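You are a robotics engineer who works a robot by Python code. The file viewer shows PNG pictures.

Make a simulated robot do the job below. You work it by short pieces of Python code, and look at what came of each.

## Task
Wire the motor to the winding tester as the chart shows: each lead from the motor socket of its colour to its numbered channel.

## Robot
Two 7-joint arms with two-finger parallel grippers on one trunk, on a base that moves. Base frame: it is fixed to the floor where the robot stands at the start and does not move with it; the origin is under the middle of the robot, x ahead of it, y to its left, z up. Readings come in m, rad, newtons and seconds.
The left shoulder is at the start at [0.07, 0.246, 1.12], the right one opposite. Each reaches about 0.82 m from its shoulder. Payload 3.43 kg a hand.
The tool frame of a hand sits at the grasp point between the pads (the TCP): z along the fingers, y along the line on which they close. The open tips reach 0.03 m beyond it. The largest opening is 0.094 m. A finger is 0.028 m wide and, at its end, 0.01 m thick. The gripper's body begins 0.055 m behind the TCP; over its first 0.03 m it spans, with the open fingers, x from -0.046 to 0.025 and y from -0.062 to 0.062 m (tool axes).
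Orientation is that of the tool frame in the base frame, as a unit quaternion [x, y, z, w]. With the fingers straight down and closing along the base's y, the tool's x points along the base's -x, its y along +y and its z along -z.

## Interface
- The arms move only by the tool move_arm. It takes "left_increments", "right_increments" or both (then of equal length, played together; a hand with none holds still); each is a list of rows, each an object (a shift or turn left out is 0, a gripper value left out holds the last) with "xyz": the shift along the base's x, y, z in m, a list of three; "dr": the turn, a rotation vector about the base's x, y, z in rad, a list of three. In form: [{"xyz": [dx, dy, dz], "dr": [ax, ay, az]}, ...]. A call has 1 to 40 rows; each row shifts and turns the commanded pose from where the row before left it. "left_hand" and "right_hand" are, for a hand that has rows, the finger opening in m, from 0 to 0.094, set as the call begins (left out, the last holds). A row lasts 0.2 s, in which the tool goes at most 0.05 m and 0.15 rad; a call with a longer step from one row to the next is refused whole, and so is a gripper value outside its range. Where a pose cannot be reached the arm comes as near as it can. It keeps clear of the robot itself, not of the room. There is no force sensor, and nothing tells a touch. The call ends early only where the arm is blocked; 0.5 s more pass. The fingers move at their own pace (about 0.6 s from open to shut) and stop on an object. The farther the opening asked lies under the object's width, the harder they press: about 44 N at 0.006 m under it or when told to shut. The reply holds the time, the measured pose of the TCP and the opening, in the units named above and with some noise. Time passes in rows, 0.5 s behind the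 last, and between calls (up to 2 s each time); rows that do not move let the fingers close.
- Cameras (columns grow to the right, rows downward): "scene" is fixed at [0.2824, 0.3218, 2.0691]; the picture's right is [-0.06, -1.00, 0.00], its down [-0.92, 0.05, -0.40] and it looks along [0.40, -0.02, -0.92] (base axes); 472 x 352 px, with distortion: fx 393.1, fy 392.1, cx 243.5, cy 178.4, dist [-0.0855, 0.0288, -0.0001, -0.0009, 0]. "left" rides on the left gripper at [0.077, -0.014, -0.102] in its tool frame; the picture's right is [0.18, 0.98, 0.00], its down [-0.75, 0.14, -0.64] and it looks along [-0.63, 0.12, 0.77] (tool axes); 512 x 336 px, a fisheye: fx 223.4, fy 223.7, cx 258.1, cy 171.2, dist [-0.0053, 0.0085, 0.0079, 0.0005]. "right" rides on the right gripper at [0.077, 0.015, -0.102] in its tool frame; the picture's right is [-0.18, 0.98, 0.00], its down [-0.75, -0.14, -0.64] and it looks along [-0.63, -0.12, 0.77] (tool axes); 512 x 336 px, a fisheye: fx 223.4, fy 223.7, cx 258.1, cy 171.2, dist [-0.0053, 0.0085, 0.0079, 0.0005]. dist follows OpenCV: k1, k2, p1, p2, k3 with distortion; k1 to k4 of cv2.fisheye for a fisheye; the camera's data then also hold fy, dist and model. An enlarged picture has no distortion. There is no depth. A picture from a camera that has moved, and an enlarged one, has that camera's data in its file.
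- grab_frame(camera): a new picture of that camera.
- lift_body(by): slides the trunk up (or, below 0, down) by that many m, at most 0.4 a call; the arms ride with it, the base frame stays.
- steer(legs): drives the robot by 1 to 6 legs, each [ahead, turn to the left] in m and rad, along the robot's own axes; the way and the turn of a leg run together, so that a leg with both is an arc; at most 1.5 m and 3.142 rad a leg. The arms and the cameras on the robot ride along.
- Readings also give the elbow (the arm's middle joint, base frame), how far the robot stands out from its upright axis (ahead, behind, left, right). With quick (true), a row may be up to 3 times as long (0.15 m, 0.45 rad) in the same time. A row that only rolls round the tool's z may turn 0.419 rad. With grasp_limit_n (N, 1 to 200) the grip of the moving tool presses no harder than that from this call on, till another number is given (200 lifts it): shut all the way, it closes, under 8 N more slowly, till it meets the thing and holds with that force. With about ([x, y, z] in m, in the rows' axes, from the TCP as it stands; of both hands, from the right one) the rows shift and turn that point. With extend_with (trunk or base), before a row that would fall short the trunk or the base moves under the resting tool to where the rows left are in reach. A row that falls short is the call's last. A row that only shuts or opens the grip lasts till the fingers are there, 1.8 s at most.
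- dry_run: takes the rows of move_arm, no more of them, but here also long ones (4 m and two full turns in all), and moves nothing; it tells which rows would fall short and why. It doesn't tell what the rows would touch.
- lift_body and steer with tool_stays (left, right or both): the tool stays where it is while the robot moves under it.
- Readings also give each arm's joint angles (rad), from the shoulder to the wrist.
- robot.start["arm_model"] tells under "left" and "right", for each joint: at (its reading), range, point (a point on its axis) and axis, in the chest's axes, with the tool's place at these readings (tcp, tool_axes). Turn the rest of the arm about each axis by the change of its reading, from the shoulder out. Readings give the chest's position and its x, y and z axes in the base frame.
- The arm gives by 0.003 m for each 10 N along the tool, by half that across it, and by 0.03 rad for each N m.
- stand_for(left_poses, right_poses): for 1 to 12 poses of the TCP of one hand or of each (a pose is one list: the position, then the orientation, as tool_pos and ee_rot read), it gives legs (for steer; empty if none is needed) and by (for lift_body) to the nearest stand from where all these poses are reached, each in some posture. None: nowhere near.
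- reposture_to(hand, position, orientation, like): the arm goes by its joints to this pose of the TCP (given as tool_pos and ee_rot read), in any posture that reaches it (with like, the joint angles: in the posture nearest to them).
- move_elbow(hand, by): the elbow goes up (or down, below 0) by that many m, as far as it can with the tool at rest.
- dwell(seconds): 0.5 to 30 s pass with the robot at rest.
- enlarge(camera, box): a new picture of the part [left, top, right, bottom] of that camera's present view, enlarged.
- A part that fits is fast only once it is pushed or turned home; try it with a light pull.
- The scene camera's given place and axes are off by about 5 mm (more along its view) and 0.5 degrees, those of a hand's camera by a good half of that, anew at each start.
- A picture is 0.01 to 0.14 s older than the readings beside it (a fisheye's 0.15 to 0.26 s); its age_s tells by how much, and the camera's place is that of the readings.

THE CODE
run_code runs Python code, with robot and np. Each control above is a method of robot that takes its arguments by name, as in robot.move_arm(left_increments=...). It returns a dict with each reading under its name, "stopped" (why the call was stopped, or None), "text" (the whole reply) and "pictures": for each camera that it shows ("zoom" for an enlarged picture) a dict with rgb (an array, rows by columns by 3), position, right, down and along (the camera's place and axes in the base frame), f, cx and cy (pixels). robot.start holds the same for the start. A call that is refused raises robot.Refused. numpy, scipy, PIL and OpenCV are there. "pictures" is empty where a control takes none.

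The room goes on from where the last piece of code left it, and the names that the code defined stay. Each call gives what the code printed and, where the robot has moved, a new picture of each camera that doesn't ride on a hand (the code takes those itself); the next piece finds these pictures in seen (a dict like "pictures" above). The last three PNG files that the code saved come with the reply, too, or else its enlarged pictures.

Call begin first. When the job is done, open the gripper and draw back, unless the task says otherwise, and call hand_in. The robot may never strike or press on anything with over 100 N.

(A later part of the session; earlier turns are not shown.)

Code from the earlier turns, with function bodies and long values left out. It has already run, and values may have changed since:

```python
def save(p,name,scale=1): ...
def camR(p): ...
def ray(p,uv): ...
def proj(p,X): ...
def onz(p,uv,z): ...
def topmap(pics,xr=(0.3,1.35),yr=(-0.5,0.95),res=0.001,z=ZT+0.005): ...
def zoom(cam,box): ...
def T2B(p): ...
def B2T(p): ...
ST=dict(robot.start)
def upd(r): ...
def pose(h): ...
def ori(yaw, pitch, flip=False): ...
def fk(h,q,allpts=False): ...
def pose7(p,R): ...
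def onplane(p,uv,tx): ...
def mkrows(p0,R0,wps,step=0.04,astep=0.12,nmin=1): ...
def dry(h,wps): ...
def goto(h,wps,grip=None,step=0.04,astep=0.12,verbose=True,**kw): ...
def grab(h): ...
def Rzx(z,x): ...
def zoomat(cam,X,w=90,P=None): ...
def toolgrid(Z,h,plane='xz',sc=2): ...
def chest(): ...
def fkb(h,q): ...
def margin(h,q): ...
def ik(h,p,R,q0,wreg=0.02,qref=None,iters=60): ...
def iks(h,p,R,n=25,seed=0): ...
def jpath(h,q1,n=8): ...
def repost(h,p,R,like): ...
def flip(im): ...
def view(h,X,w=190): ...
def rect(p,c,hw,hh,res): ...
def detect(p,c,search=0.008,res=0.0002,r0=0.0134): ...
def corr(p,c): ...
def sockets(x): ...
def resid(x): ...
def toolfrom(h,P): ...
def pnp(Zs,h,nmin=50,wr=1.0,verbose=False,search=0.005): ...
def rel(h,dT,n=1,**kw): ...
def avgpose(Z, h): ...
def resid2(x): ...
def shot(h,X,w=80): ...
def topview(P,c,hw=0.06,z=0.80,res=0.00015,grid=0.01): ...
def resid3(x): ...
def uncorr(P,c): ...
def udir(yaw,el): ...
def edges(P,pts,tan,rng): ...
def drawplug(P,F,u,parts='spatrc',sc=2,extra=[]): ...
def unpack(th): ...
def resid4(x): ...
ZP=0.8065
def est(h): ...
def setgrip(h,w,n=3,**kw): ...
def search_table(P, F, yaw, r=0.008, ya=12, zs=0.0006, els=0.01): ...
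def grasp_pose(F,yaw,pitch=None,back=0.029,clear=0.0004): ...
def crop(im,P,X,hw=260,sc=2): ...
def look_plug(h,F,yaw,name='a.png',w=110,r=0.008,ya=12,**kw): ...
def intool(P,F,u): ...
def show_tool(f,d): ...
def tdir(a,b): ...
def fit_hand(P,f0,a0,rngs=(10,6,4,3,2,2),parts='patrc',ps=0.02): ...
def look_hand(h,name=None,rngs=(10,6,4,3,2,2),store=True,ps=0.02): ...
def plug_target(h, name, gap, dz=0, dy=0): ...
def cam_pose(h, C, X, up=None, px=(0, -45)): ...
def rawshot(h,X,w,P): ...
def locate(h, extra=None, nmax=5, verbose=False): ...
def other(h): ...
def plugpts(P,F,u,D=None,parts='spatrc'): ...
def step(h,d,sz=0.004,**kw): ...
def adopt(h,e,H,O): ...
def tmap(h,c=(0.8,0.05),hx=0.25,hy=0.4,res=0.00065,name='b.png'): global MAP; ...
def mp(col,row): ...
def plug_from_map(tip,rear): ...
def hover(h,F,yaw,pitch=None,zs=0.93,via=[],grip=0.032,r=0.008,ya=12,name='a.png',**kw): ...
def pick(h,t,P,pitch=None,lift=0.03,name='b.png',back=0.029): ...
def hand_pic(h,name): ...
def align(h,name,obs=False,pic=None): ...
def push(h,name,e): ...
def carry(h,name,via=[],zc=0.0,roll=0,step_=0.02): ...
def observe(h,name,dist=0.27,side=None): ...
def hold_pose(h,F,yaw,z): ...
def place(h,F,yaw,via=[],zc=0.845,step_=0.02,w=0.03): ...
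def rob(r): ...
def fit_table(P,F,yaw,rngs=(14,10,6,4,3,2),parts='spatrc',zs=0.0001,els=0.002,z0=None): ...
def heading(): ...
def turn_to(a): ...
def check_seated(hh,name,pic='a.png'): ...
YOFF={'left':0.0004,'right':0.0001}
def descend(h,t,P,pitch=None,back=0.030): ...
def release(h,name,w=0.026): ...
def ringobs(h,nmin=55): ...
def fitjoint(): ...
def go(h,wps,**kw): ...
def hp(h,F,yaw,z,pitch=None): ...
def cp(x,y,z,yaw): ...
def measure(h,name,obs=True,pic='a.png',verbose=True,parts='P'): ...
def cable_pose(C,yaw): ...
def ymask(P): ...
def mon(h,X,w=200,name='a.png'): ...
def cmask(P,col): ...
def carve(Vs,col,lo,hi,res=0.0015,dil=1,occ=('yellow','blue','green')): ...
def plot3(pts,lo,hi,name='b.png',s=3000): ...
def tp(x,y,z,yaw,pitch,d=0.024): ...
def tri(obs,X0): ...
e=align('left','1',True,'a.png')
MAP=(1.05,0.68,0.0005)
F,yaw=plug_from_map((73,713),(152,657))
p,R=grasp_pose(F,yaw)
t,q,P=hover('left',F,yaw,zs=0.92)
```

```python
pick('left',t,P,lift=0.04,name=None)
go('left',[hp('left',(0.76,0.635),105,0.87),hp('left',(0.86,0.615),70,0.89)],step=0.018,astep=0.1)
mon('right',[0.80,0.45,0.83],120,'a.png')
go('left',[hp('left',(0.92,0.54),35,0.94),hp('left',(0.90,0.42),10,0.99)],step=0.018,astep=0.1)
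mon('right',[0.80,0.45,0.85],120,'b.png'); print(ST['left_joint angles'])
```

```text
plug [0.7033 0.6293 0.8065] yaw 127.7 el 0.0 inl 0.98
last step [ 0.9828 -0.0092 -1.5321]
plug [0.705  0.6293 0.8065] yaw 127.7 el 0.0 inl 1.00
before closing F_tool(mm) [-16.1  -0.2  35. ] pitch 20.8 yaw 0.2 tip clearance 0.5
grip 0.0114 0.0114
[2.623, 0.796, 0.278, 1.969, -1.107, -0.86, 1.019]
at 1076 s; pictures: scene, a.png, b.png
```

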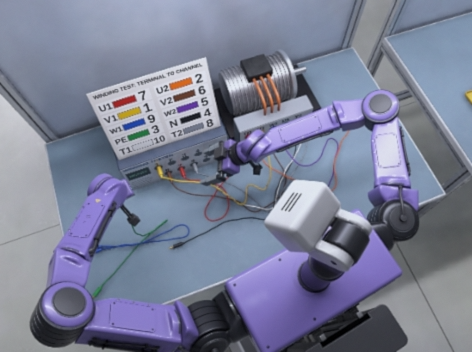

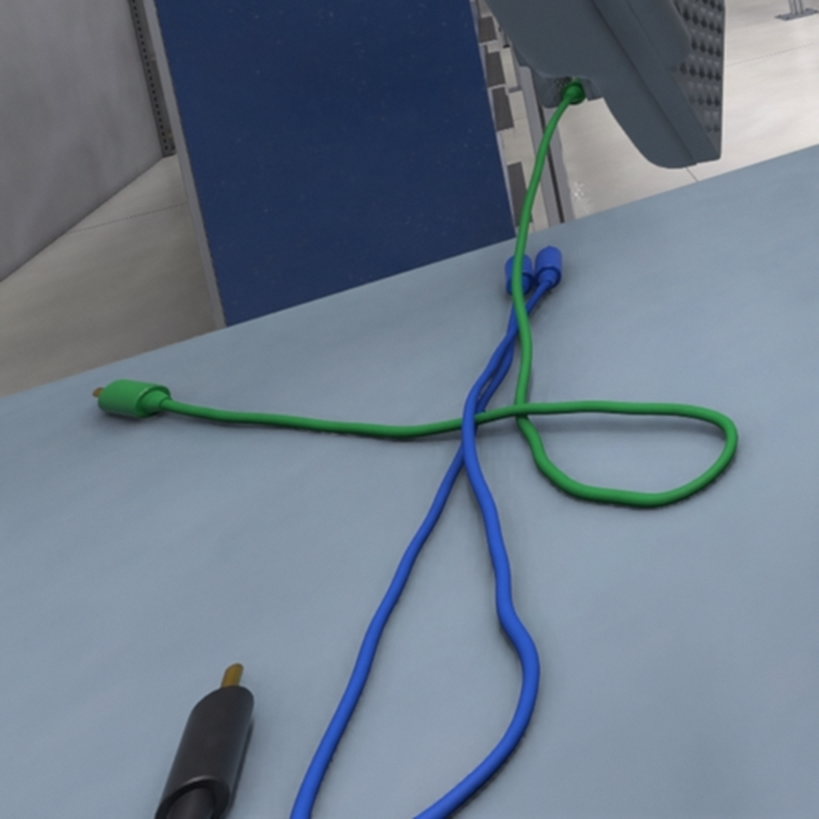

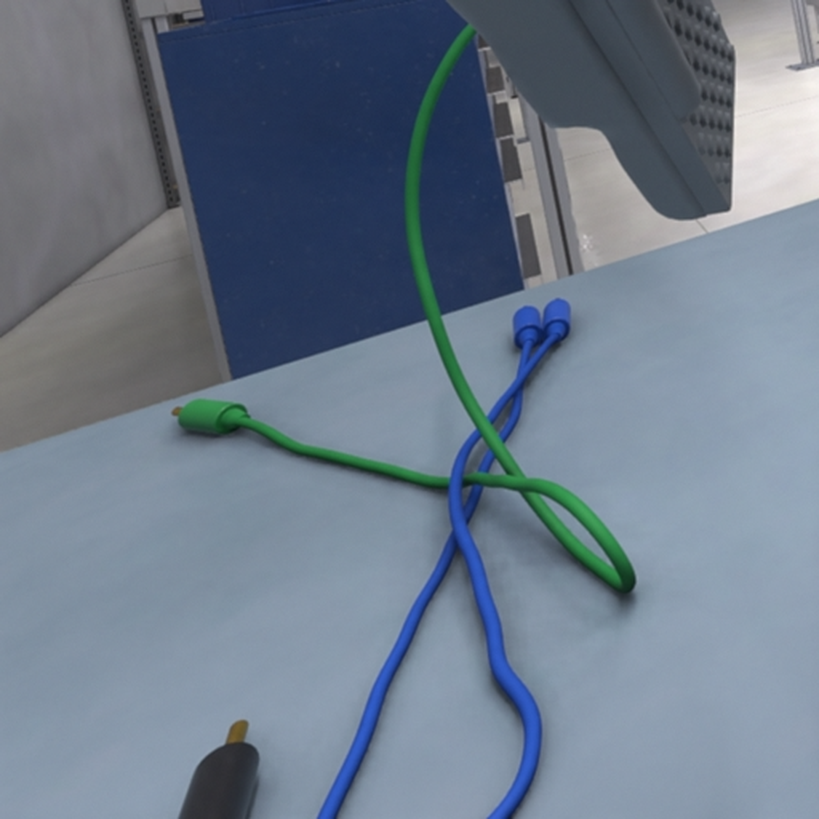

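```python
observe('right','3')
carry('left','3',via=[hp('left',(0.89,0.30),0,0.99),hp('left',(0.90,0.20),0,0.965)],step_=0.016)
e=align('left','3',True,'a.png')
Z=zoom('scene',[70,160,250,310]); save(Z['rgb'],'c.png',2)
```

```text
observer: tip-socket mm [-19.4  -1.2  -1. ] yaw,el [0.1 0.1] inl 1.00 score 0.127
own [-20.2  -1.2   0.1] observer [-19.4  -1.2  -1. ]
start [-19.4  -1.2  -1. ] rings 5
 aligned [-3.7 -0.2 -0.2] rings 5
   observer: tip-socket mm [-3.7 -0.1 -0.2] yaw,el [0.1 0.1] inl 1.00 score 0.130
own [-3.7 -0.2 -0.2] observer [-3.7 -0.1 -0.2]
at 1085 s; pictures: scene, a.png, c.png
```

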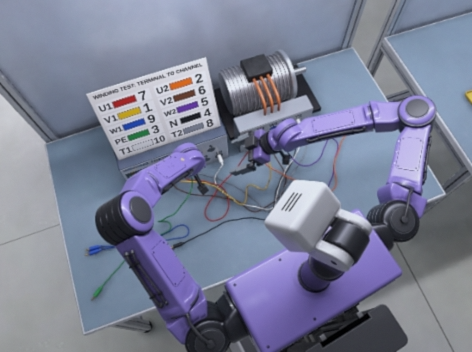

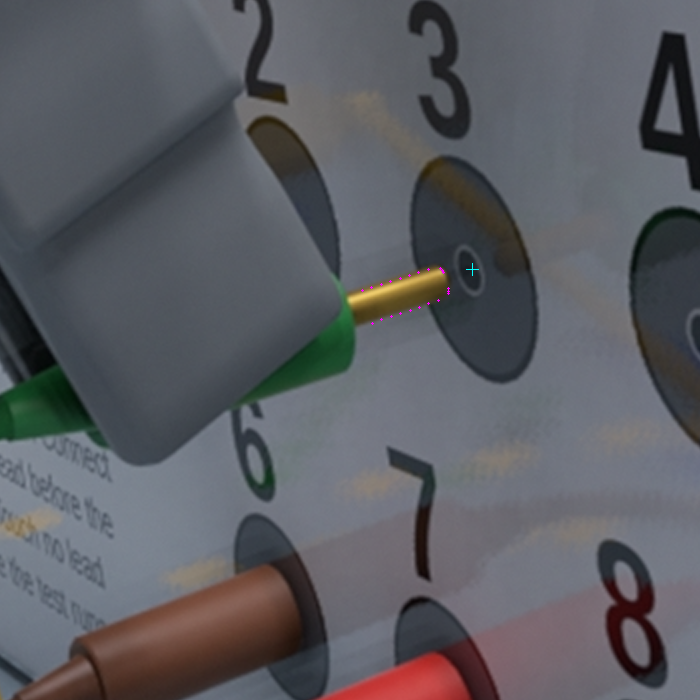

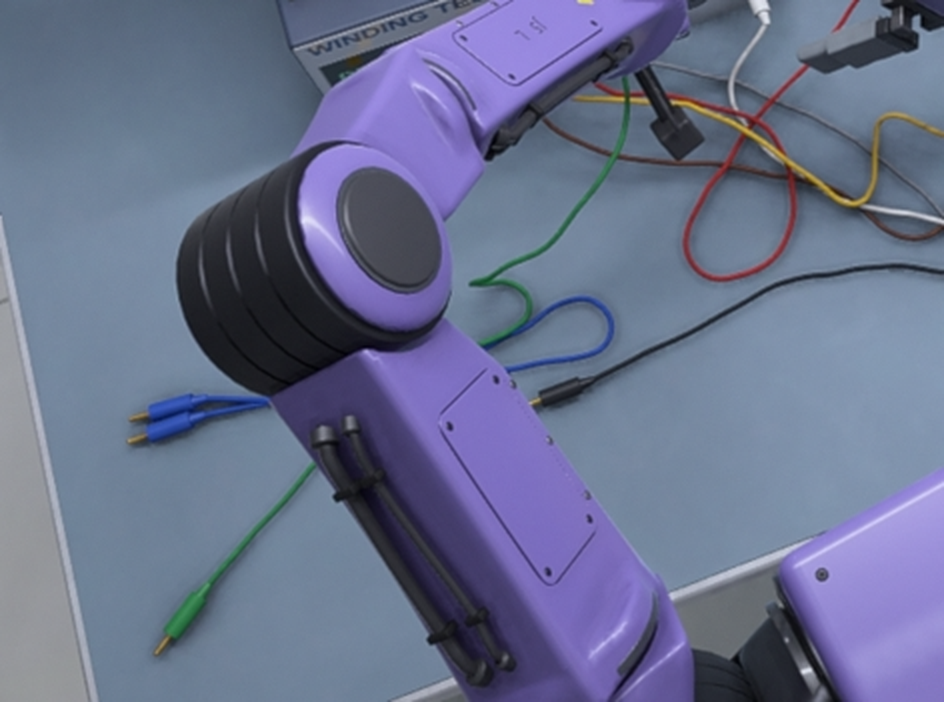

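```python
push('left','3',e); release('left','3'); check_seated('right','3','c.png')
go('left',[(T2B([0.86,0.22,1.0]),pose('left')[1]),(T2B([0.80,0.46,0.98]),ori(70,6))],grip=0.094)
tmap('left',(0.79,0.45),0.19,0.25,0.00045,'a.png'); print(MAP,ST['left_joint angles'])
```

```text
depths [np.float64(3.9), np.float64(7.8), np.float64(10.5), np.float64(11.3), np.float64(14.7), np.float64(15.8), np.float64(15.8)] lag 7.3 lat [ 0.1 -0.1]
eased [15.9  0.  -0.1]
3 seated (left): gap -0.8 mm angles [-0.3  0.6] inl 1.00
3 seated (right): gap -0.4 mm angles [-1.2 -0. ] inl 0.97
(0.98, 0.7, 0.00045) [2.665, 0.625, 0.023, 1.957, -0.709, -0.944, 1.768]
at 1102 s; pictures: scene, c.png, a.png
```

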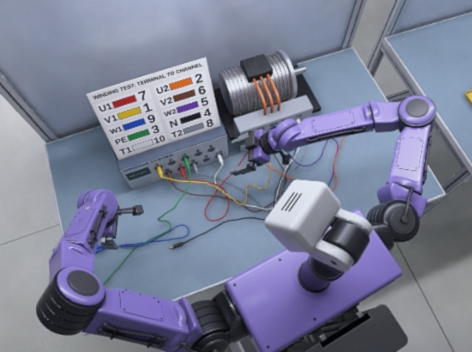

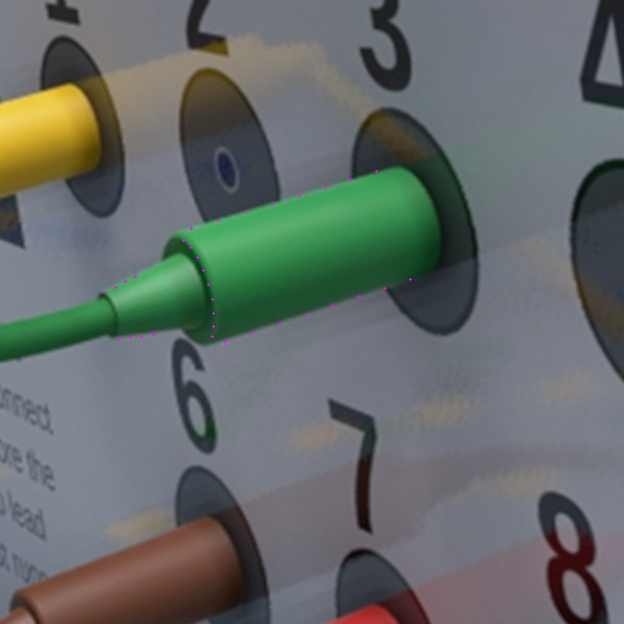

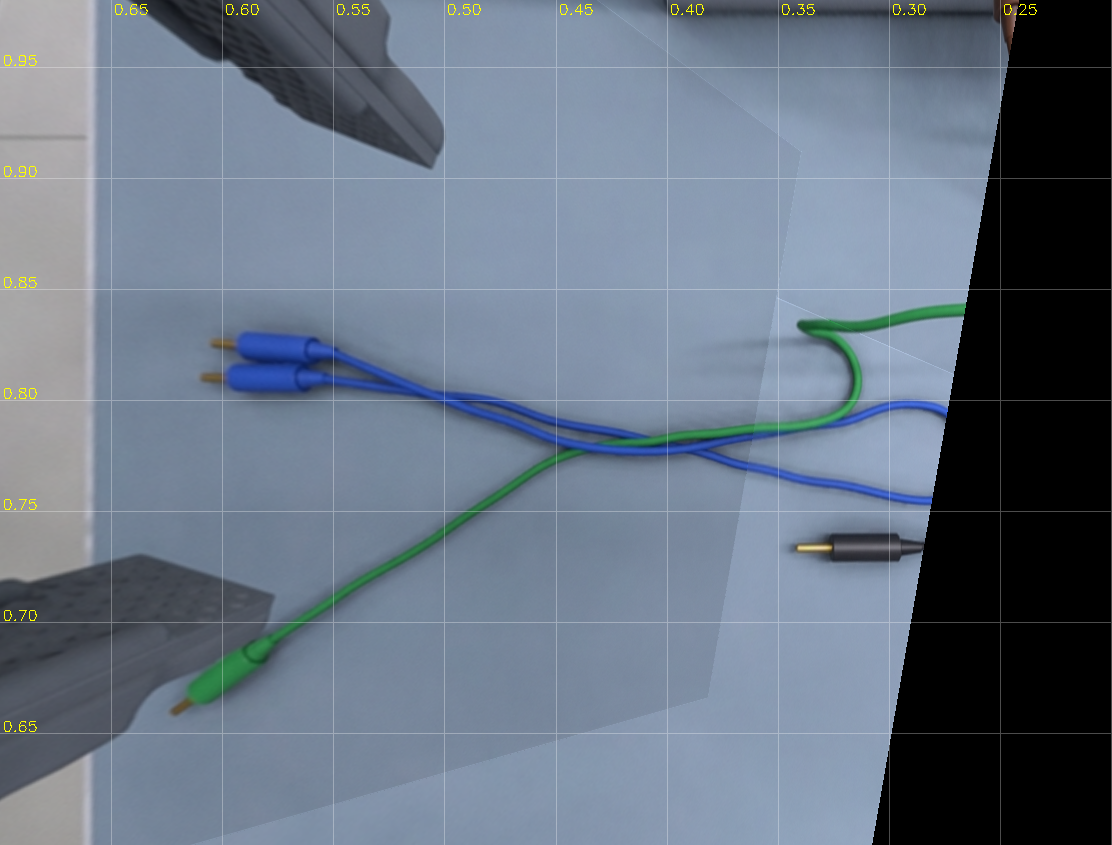

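```python
Ff,yf=plug_from_map((211,343),(315,350)); Fn,yn=plug_from_map((201,377),(305,377)); print(Ff,yf,Fn,yn)
def edgepose(x,y,z,yaw=-2,pitch=-30):
    R=ori(yaw,pitch); return T2B([x,y,z])-R@[-0.014,0,0.03],R
w=[edgepose(0.80,0.58,0.92),edgepose(0.812,0.581,0.835)]
print(dry('left',w+[edgepose(0.817,0.581,0.81),edgepose(0.85,0.581,0.805)])[:300])
go('left',w,grip=0.04); print(ST['left_joint angles'])
tf,qf,Pf=look_plug('left',Ff,yf,'a.png',r=0.005,ya=8); tn,qn,Pn=look_plug('left',Fn,yn,'b.png',r=0.005,ya=8)
```

```text
[0.8246 0.5891] 86.14936117608927 [0.8104 0.5935] 90.0
every row is in reach
[1.756, 0.677, 0.468, 0.92, -0.314, -1.778, 0.311]
plug [0.8244 0.5887 0.8065] yaw 85.2 el 0.0 inl 0.88
plug [0.8101 0.5932 0.8065] yaw 89.5 el -0.0 inl 0.81
at 1106 s; pictures: scene, a.png, b.png
```

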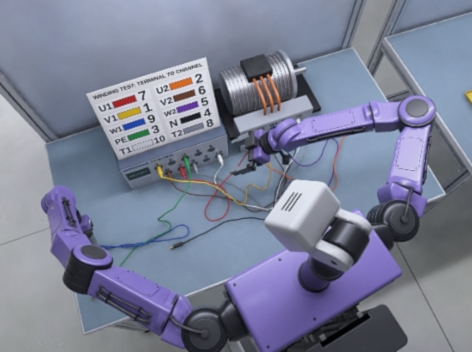

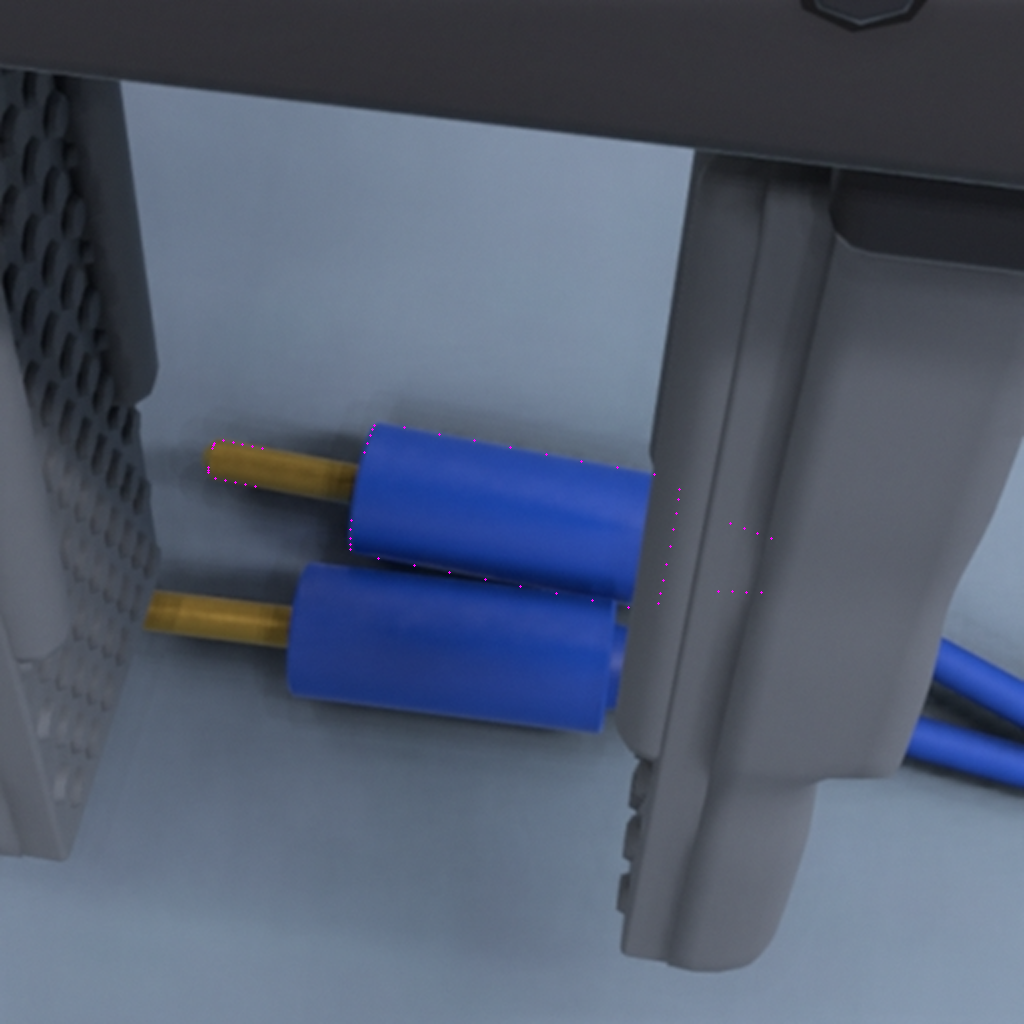

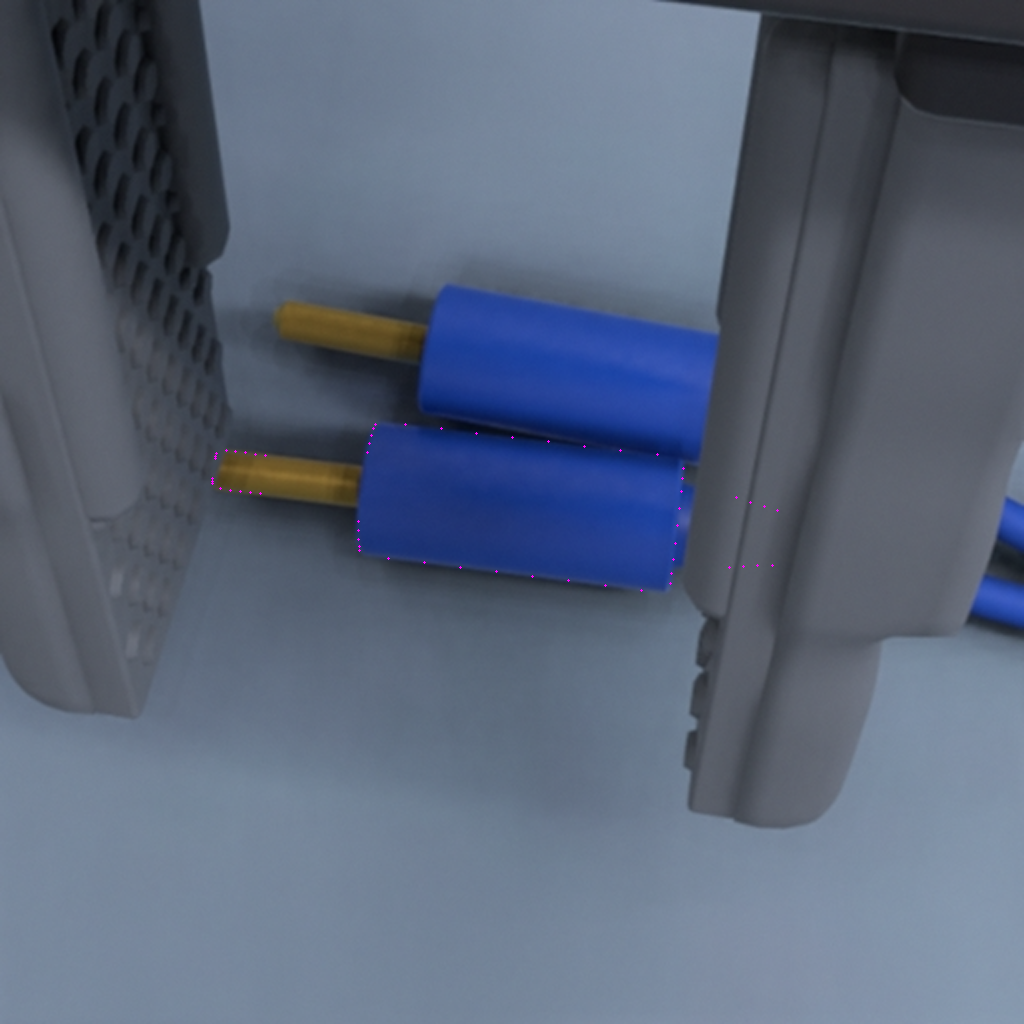

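```python
go('left',[edgepose(0.81,0.581,0.87),cp(0.829,0.61,0.86,88),cp(0.829,0.61,0.818,88)],grip=0.016); upd(robot.dwell(seconds=0.5))
tf,qf,Pf=look_plug('left',tf[:2],np.degrees(tf[3]),'a.png',r=0.005,ya=6); tn,qn,Pn=look_plug('left',tn[:2],np.degrees(tn[3]),None,r=0.005,ya=6)
p,R=Pf['tool']
for t_ in (tf,tn):
    print(np.round(1000*R.T@(T2B(t_[:3])-p),1),np.round(1000*R.T@(T2B(t_[:3])+0.016*udir(*t_[3:])-p),1))
print(YOFF,ST['left_grip_width'],ST['left_joint angles'])
```

```text
plug [0.8261 0.5883 0.8065] yaw 85.3 el -0.0 inl 0.98
plug [0.8117 0.5928 0.8065] yaw 89.6 el -0.0 inl 0.83
[24.7  2.3 38.2] [ 8.8  1.5 39.9]
[20.7 16.8 38.7] [ 4.8 17.2 40.4]
{'left': 0.0004, 'right': 0.0001} 0.0155 [2.089, 0.728, 0.054, 1.347, -0.543, -0.817, 1.574]
at 1112 s; pictures: scene, a.png
```

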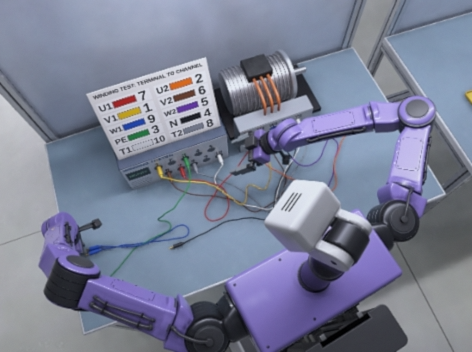

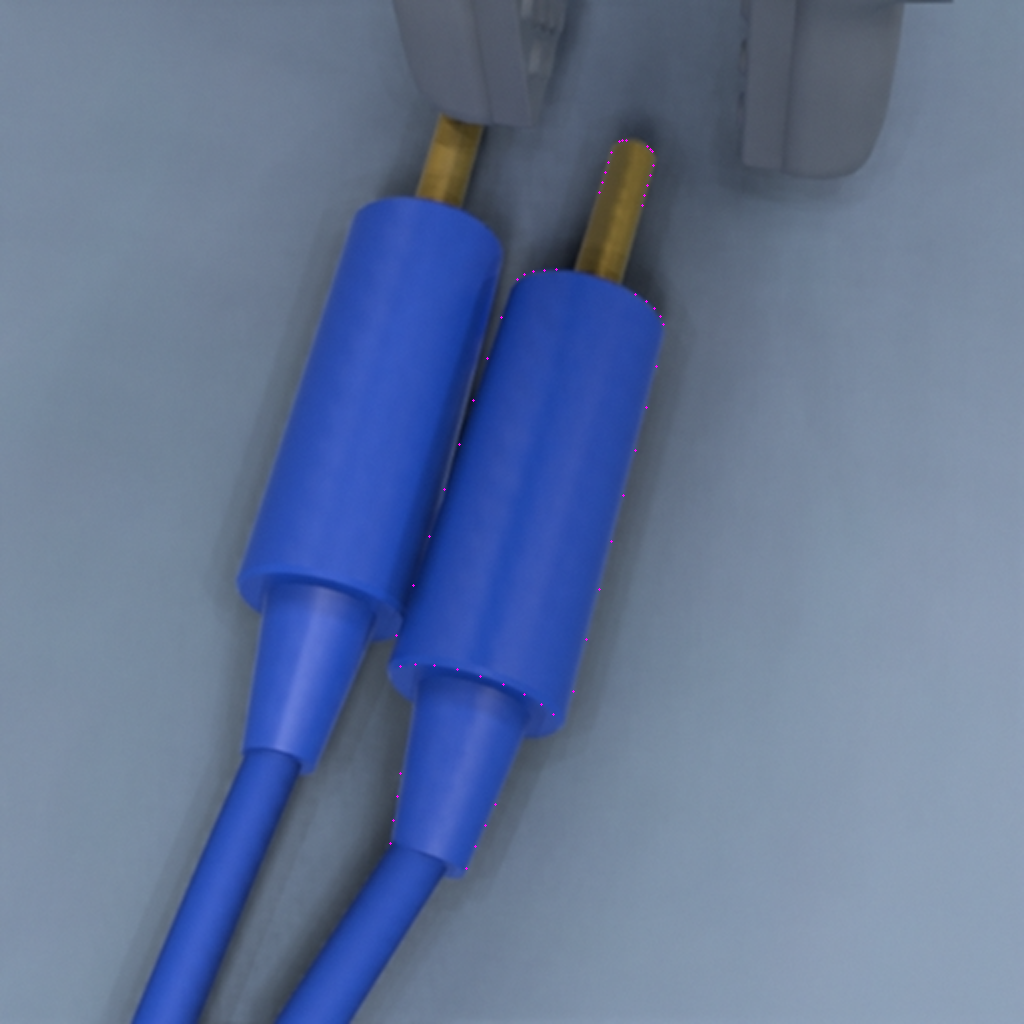

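```python
step('left',[0.0033,-0.0025,0],0.002)
def pinrel():
    global tf,tn
    tf,qf,Pf=look_plug('left',tf[:2],np.degrees(tf[3]),'a.png',r=0.005,ya=6); tn,qn,Pn=look_plug('left',tn[:2],np.degrees(tn[3]),None,r=0.005,ya=6)
    p,R=Pf['tool']
    for t_ in (tf,tn): print(np.round(1000*R.T@(T2B(t_[:3])-p),1),np.round(1000*R.T@(T2B(t_[:3])+0.016*udir(*t_[3:])-p),1))
step('left',[0,0,-0.005],0.003); pinrel()
```

```text
plug [0.8264 0.5881 0.8064] yaw 85.3 el -0.0 inl 0.98
plug [0.8121 0.5925 0.8064] yaw 89.7 el -0.0 inl 0.75
[21.4  5.8 32.8] [ 5.5  5.  34.5]
[17.5 20.3 33.3] [ 1.6 20.7 35. ]
at 1114 s; pictures: scene, a.png
```

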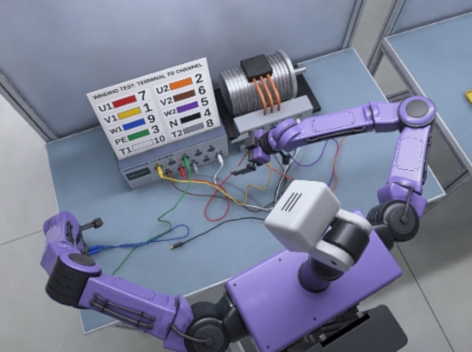

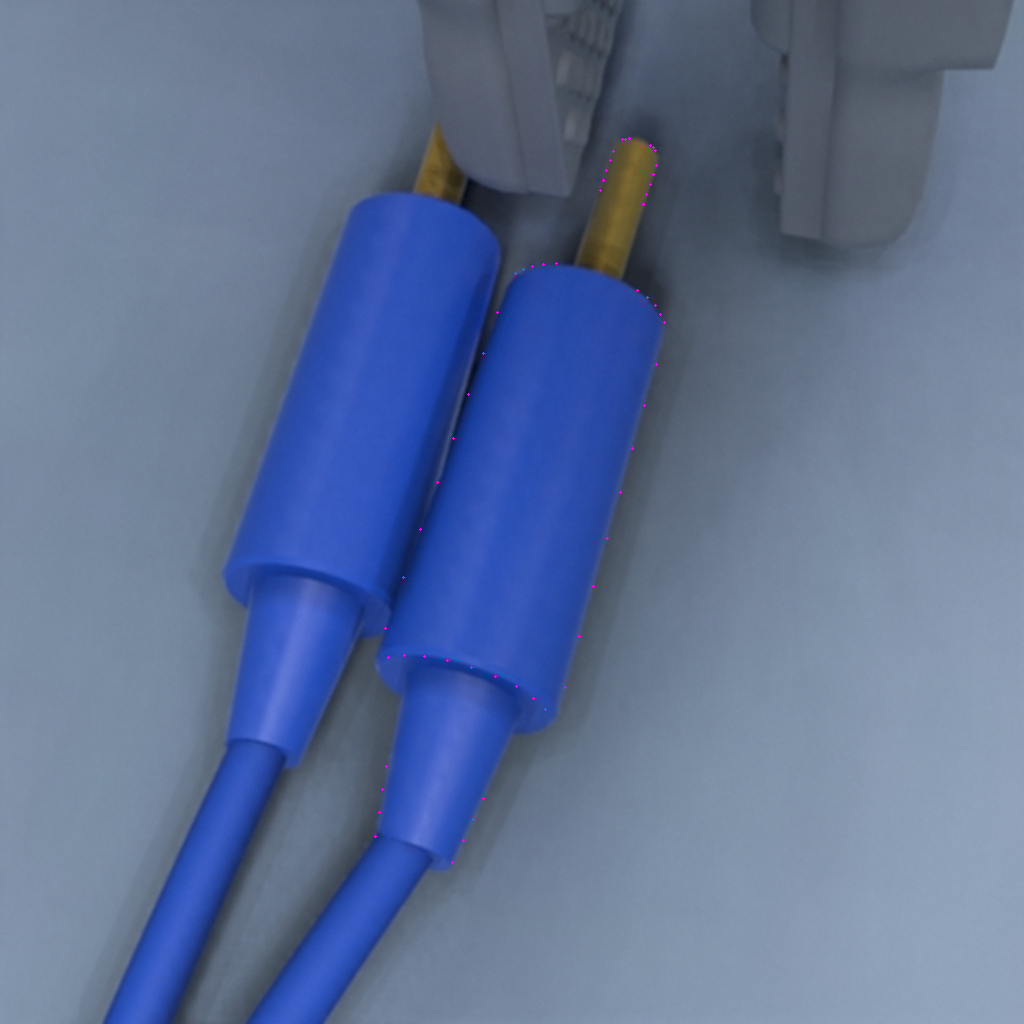

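```python
step('left',[0,0,-0.008],0.002); pinrel()
print(setgrip('left',0,n=8,grasp_limit_n=8))
step('left',[0.028,-0.004,0.0005],0.004)
P=shot('left',T2B([0.84,0.58,ZP]),150); save(P['rgb'][::-1,::-1],'b.png',1.6)
```

```text
plug [0.8252 0.5881 0.8065] yaw 85.5 el 0.0 inl 0.98
plug [0.8109 0.5926 0.8065] yaw 89.5 el 0.0 inl 0.76
[19.8  6.1 26.2] [ 3.9  5.3 27.8]
[15.8 20.6 26.6] [-0.1 21.  28.3]
0.0027
at 1121 s; pictures: scene, a.png, b.png
```

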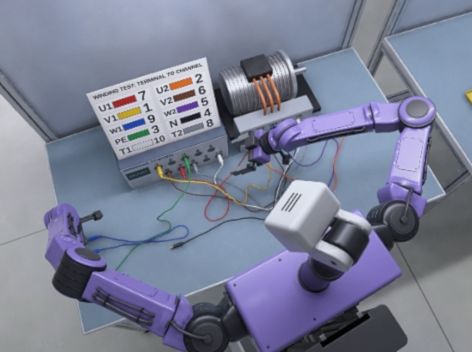

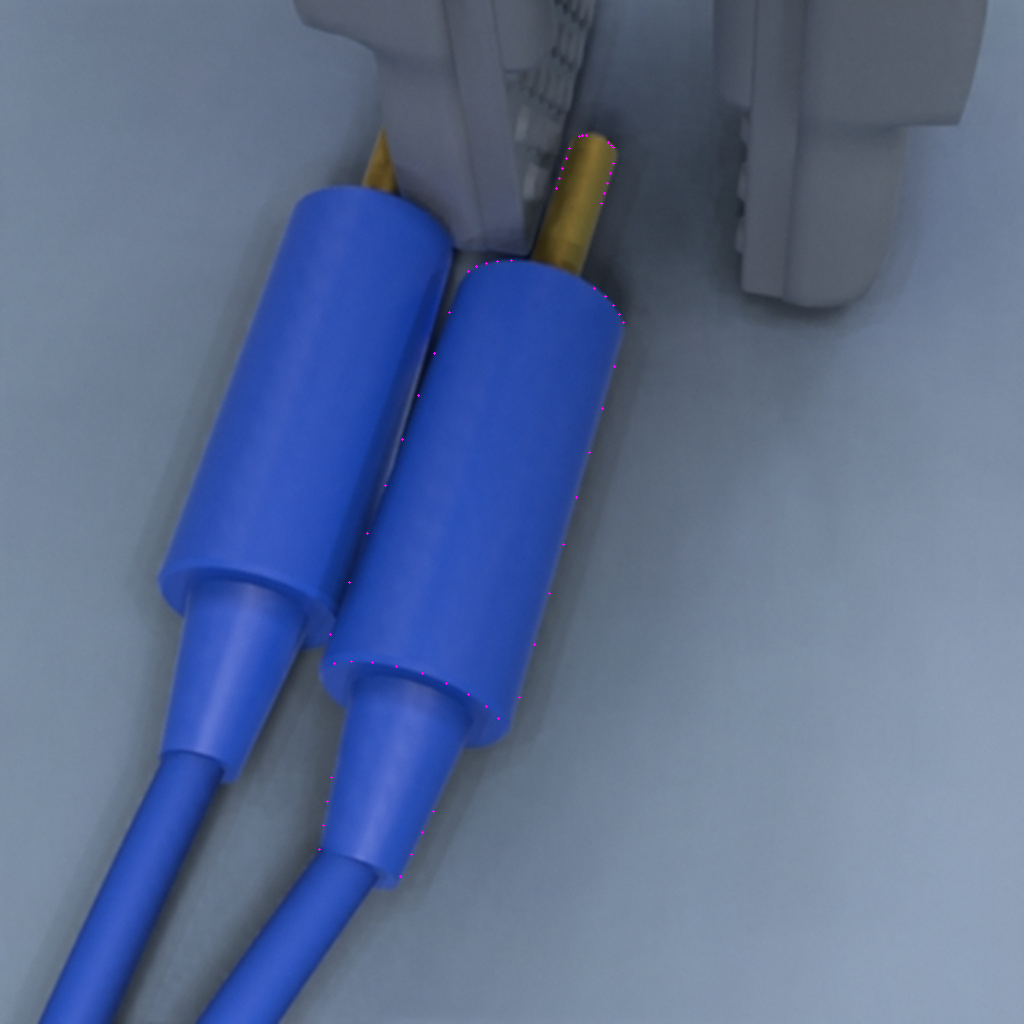

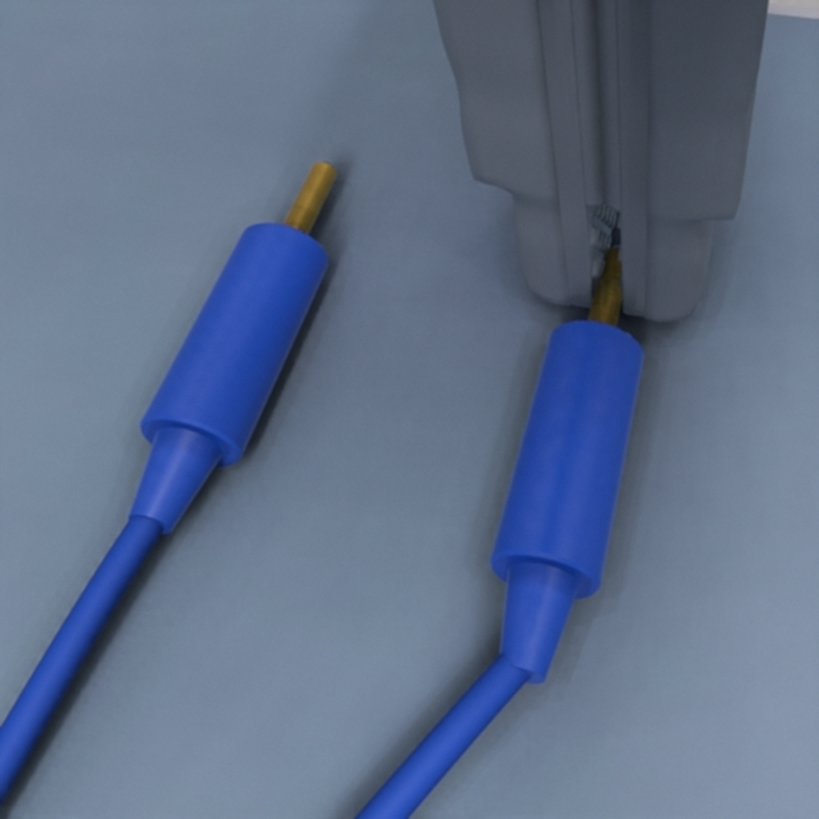

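```python
step('left',[0.02,-0.008,-0.0003],0.004)
setgrip('left',0.012,n=4,grasp_limit_n=200); rel('left',[0,0,0.03],3); setgrip('left',0.03,n=3)
upd(robot.dwell(seconds=1))
t,q,P=look_plug('left',(0.878,0.576),88,'a.png',w=150,r=0.03,ya=20)
save(grab('left')['rgb'][::-1,::-1],'b.png',2)
```

```text
plug [0.879  0.5734 0.8065] yaw 84.9 el -0.0 inl 0.98
at 1128 s; pictures: scene, a.png, b.png
```

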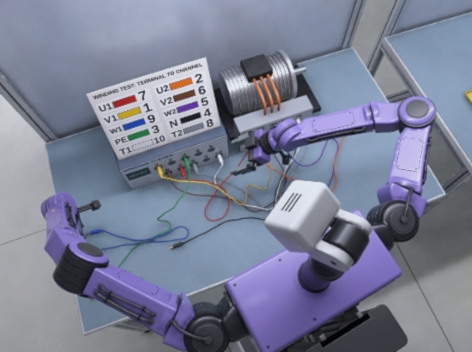

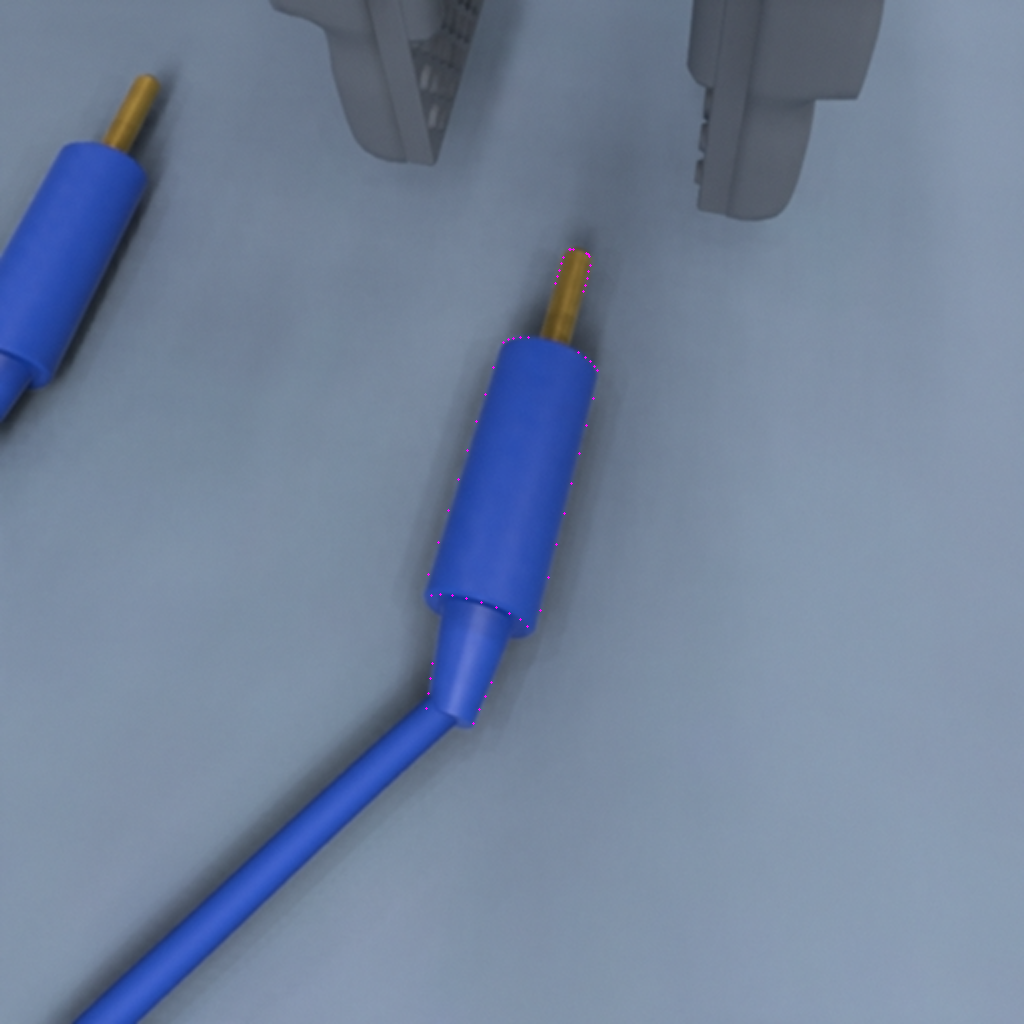

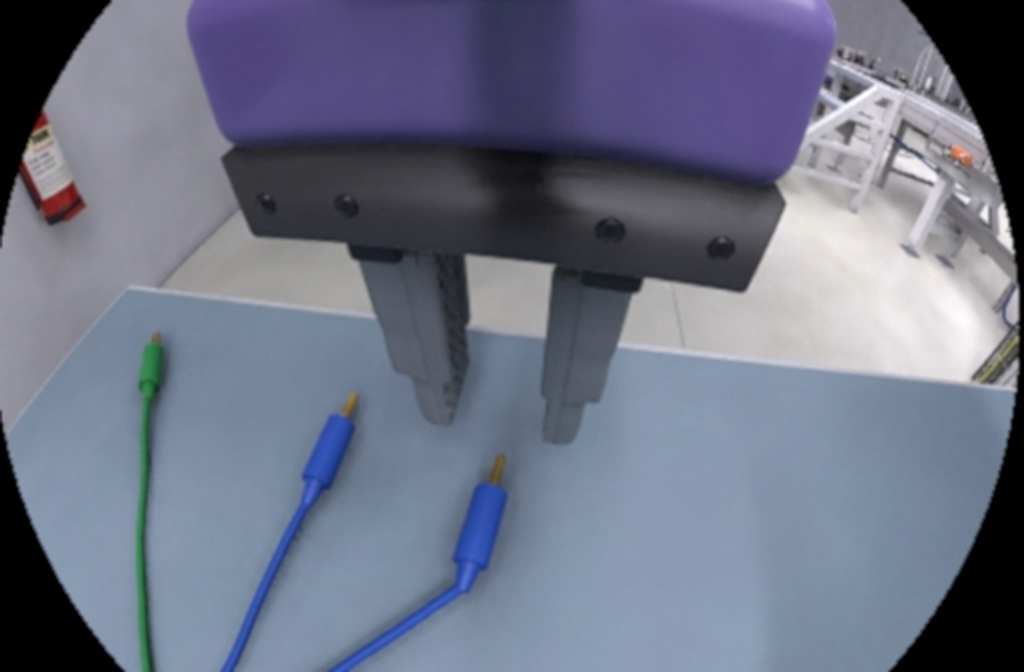

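```python
t,q,P=hover('left',t[:2],np.degrees(t[3]),zs=0.88,name=None); assert q>0.7
pick('left',t,P,lift=0.04,name=None)
observe('right','9')
go('left',[hp('left',(0.84,0.54),70,0.92),hp('left',(0.82,0.45),40,1.0)],step=0.018,astep=0.1)
mon('right',[0.79,0.38,0.85],130,'a.png')
go('left',[hp('left',(0.85,0.30),10,1.04),hp('left',(0.88,0.17),0,1.0)],step=0.018,astep=0.1)
mon('right',[0.80,0.30,0.85],150,'b.png'); print(ST['left_joint angles'])
```

```text
plug [0.8785 0.5739 0.8065] yaw 85.0 el -0.0 inl 0.98
plug [0.8796 0.5723 0.8065] yaw 85.1 el -0.1 inl 0.95
last step [ 0.6768 -0.6828 -1.9153]
plug [0.8789 0.5731 0.8065] yaw 85.1 el 0.0 inl 0.97
before closing F_tool(mm) [-16.5  -0.   35.7] pitch 21.1 yaw 0.5 tip clearance 0.8
grip 0.0112 0.0112
[2.609, 0.147, 0.592, 2.051, -0.89, -0.663, 1.316]
at 1147 s; pictures: scene, a.png, b.png
```

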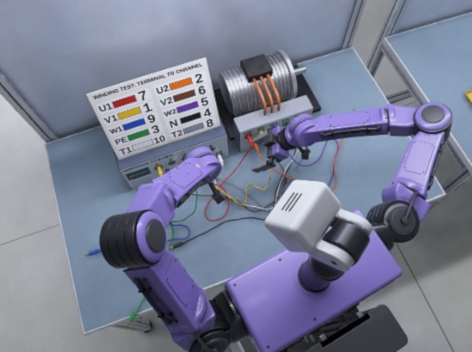

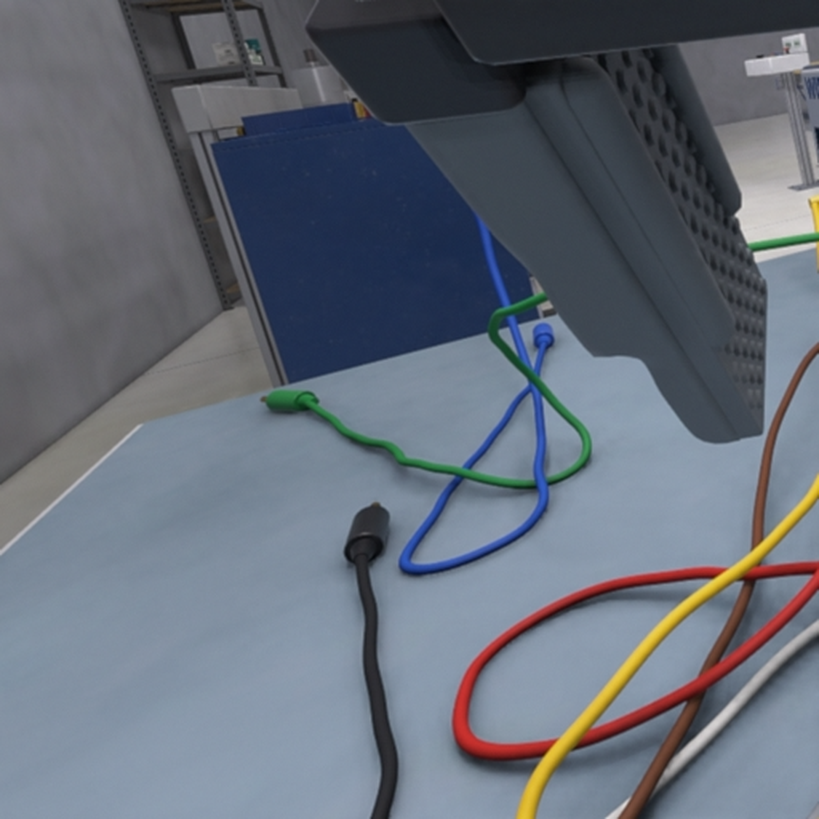

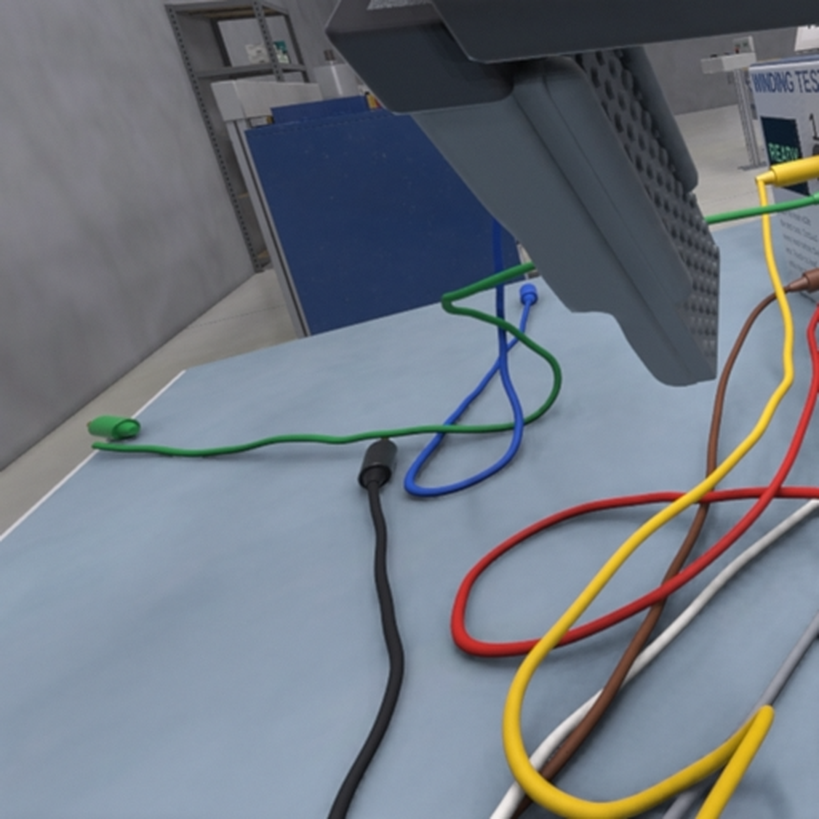

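```python
Z=zoom('scene',[70,220,220,340]); save(Z['rgb'],'a.png',2)
mon('right',[0.68,0.42,0.80],150,'b.png')
upd(robot.dwell(seconds=1.5))
Z=zoom('scene',[70,220,220,340]); save(Z['rgb'],'c.png',2)
```

```text
at 1149 s; pictures: scene, a.png, b.png, c.png
```

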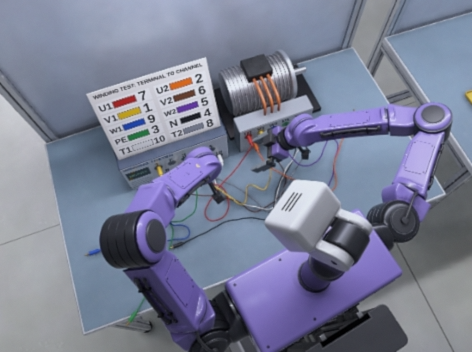

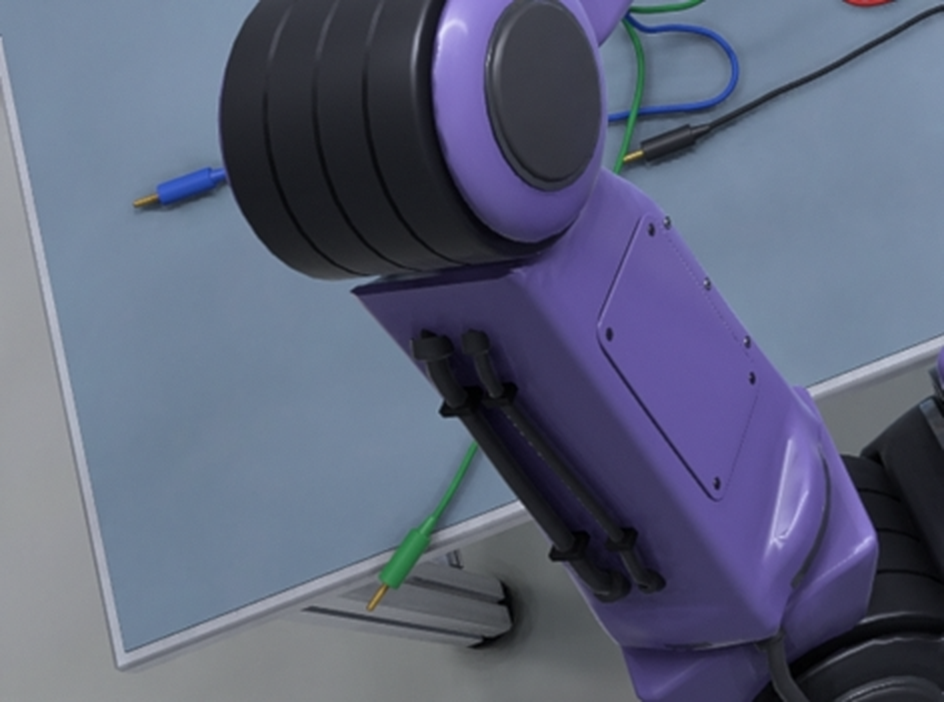

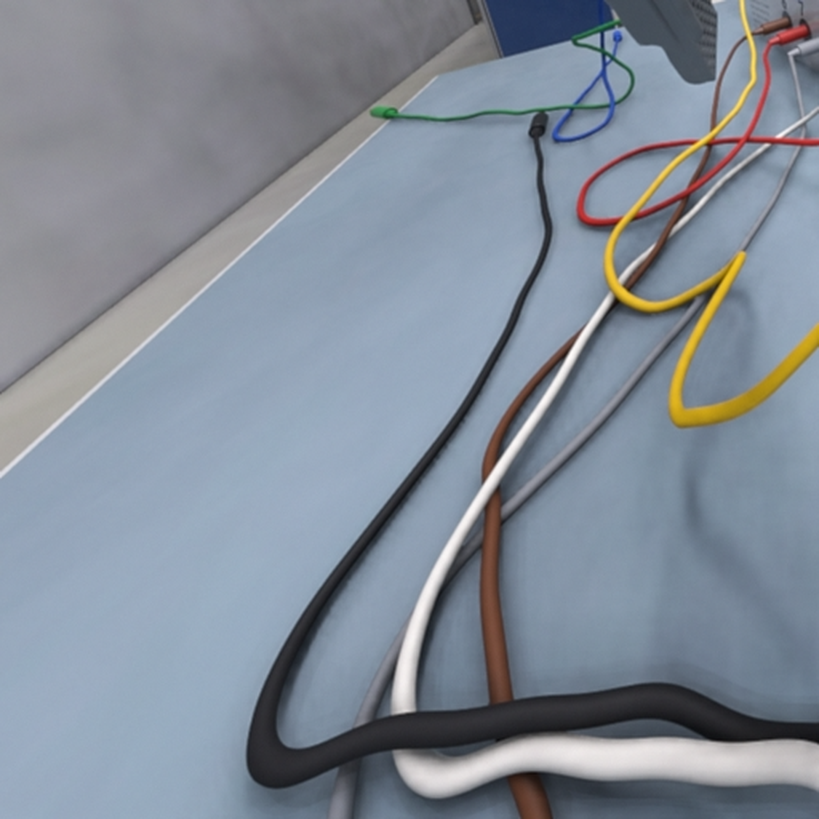

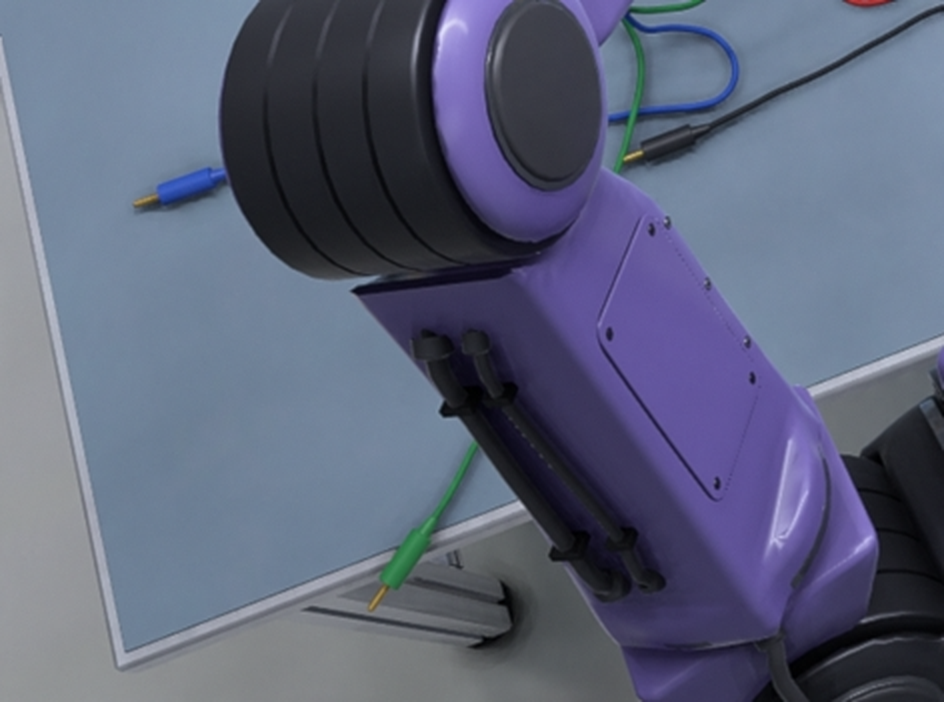

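```python
def ep(x,y,z,yaw,pitch):
    R=ori(yaw,pitch); return T2B([x,y,z])-R@[0.014,0,0.03],R
print(ST['right_joint angles'],B2T(ST['left_elbow']),B2T(pose('left')[0]))
for yaw,pitch in [(105,35),(120,25),(90,40),(135,20)]:
    w=[(T2B([0.72,-0.02,0.98]),ori(85,55)),(T2B([0.68,0.2,0.92]),ori(95,50)),ep(0.69,0.40,0.85,yaw,pitch),ep(0.69,0.40,0.801,yaw,pitch)]
    print(yaw,pitch,dry('right',w)[:260])
p,R=ep(0.69,0.40,0.801,110,30); qs=iks('right',p,R,14)
tmap('right',(0.72,0.38),0.18,0.22,0.0006,'a.png')
```

```text
[1.826, 1.079, 1.012, 2.108, -1.429, -0.614, 0.126] [0.5929 0.3339 1.4237] [0.8507 0.1667 1.0291]
105 35 right hand would fall short: row 1, 2, 4 (row 1: joint 4 at its end (1 is at the shoulder); short by 0.023 m and 0.052 rad; no clear posture reaches the last pose from here; it does with the base 0.1 m ahead and 0.0 to the left and the trunk moved by -0.15; it
120 25 right hand would fall short: row 1, 2, 3, 4 (row 1: joint 4 at its end (1 is at the shoulder); short by 0.023 m and 0.052 rad; no clear posture reaches the last pose from here; it does with the tool turned by [0.489, 0.052, -0.157] rad about the base axes; wit
90 40 right hand would fall short: row 1, 2 (row 1: joint 4 at its end (1 is at the shoulder); short by 0.023 m and 0.052 rad; the last pose is in reach with the trunk moved by -0.05 m; with extend_with the robot looks for a place from which the rows are in reach)
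135 20 right hand would fall short: row 1, 2, 3, 4 (row 1: joint 4 at its end (1 is at the shoulder); short by 0.023 m and 0.052 rad; no clear posture reaches the last pose from here; it does with the tool turned by [0.471, 0.175, -0.122] rad about the base axes; wit
at 1149 s; pictures: scene, a.png
```

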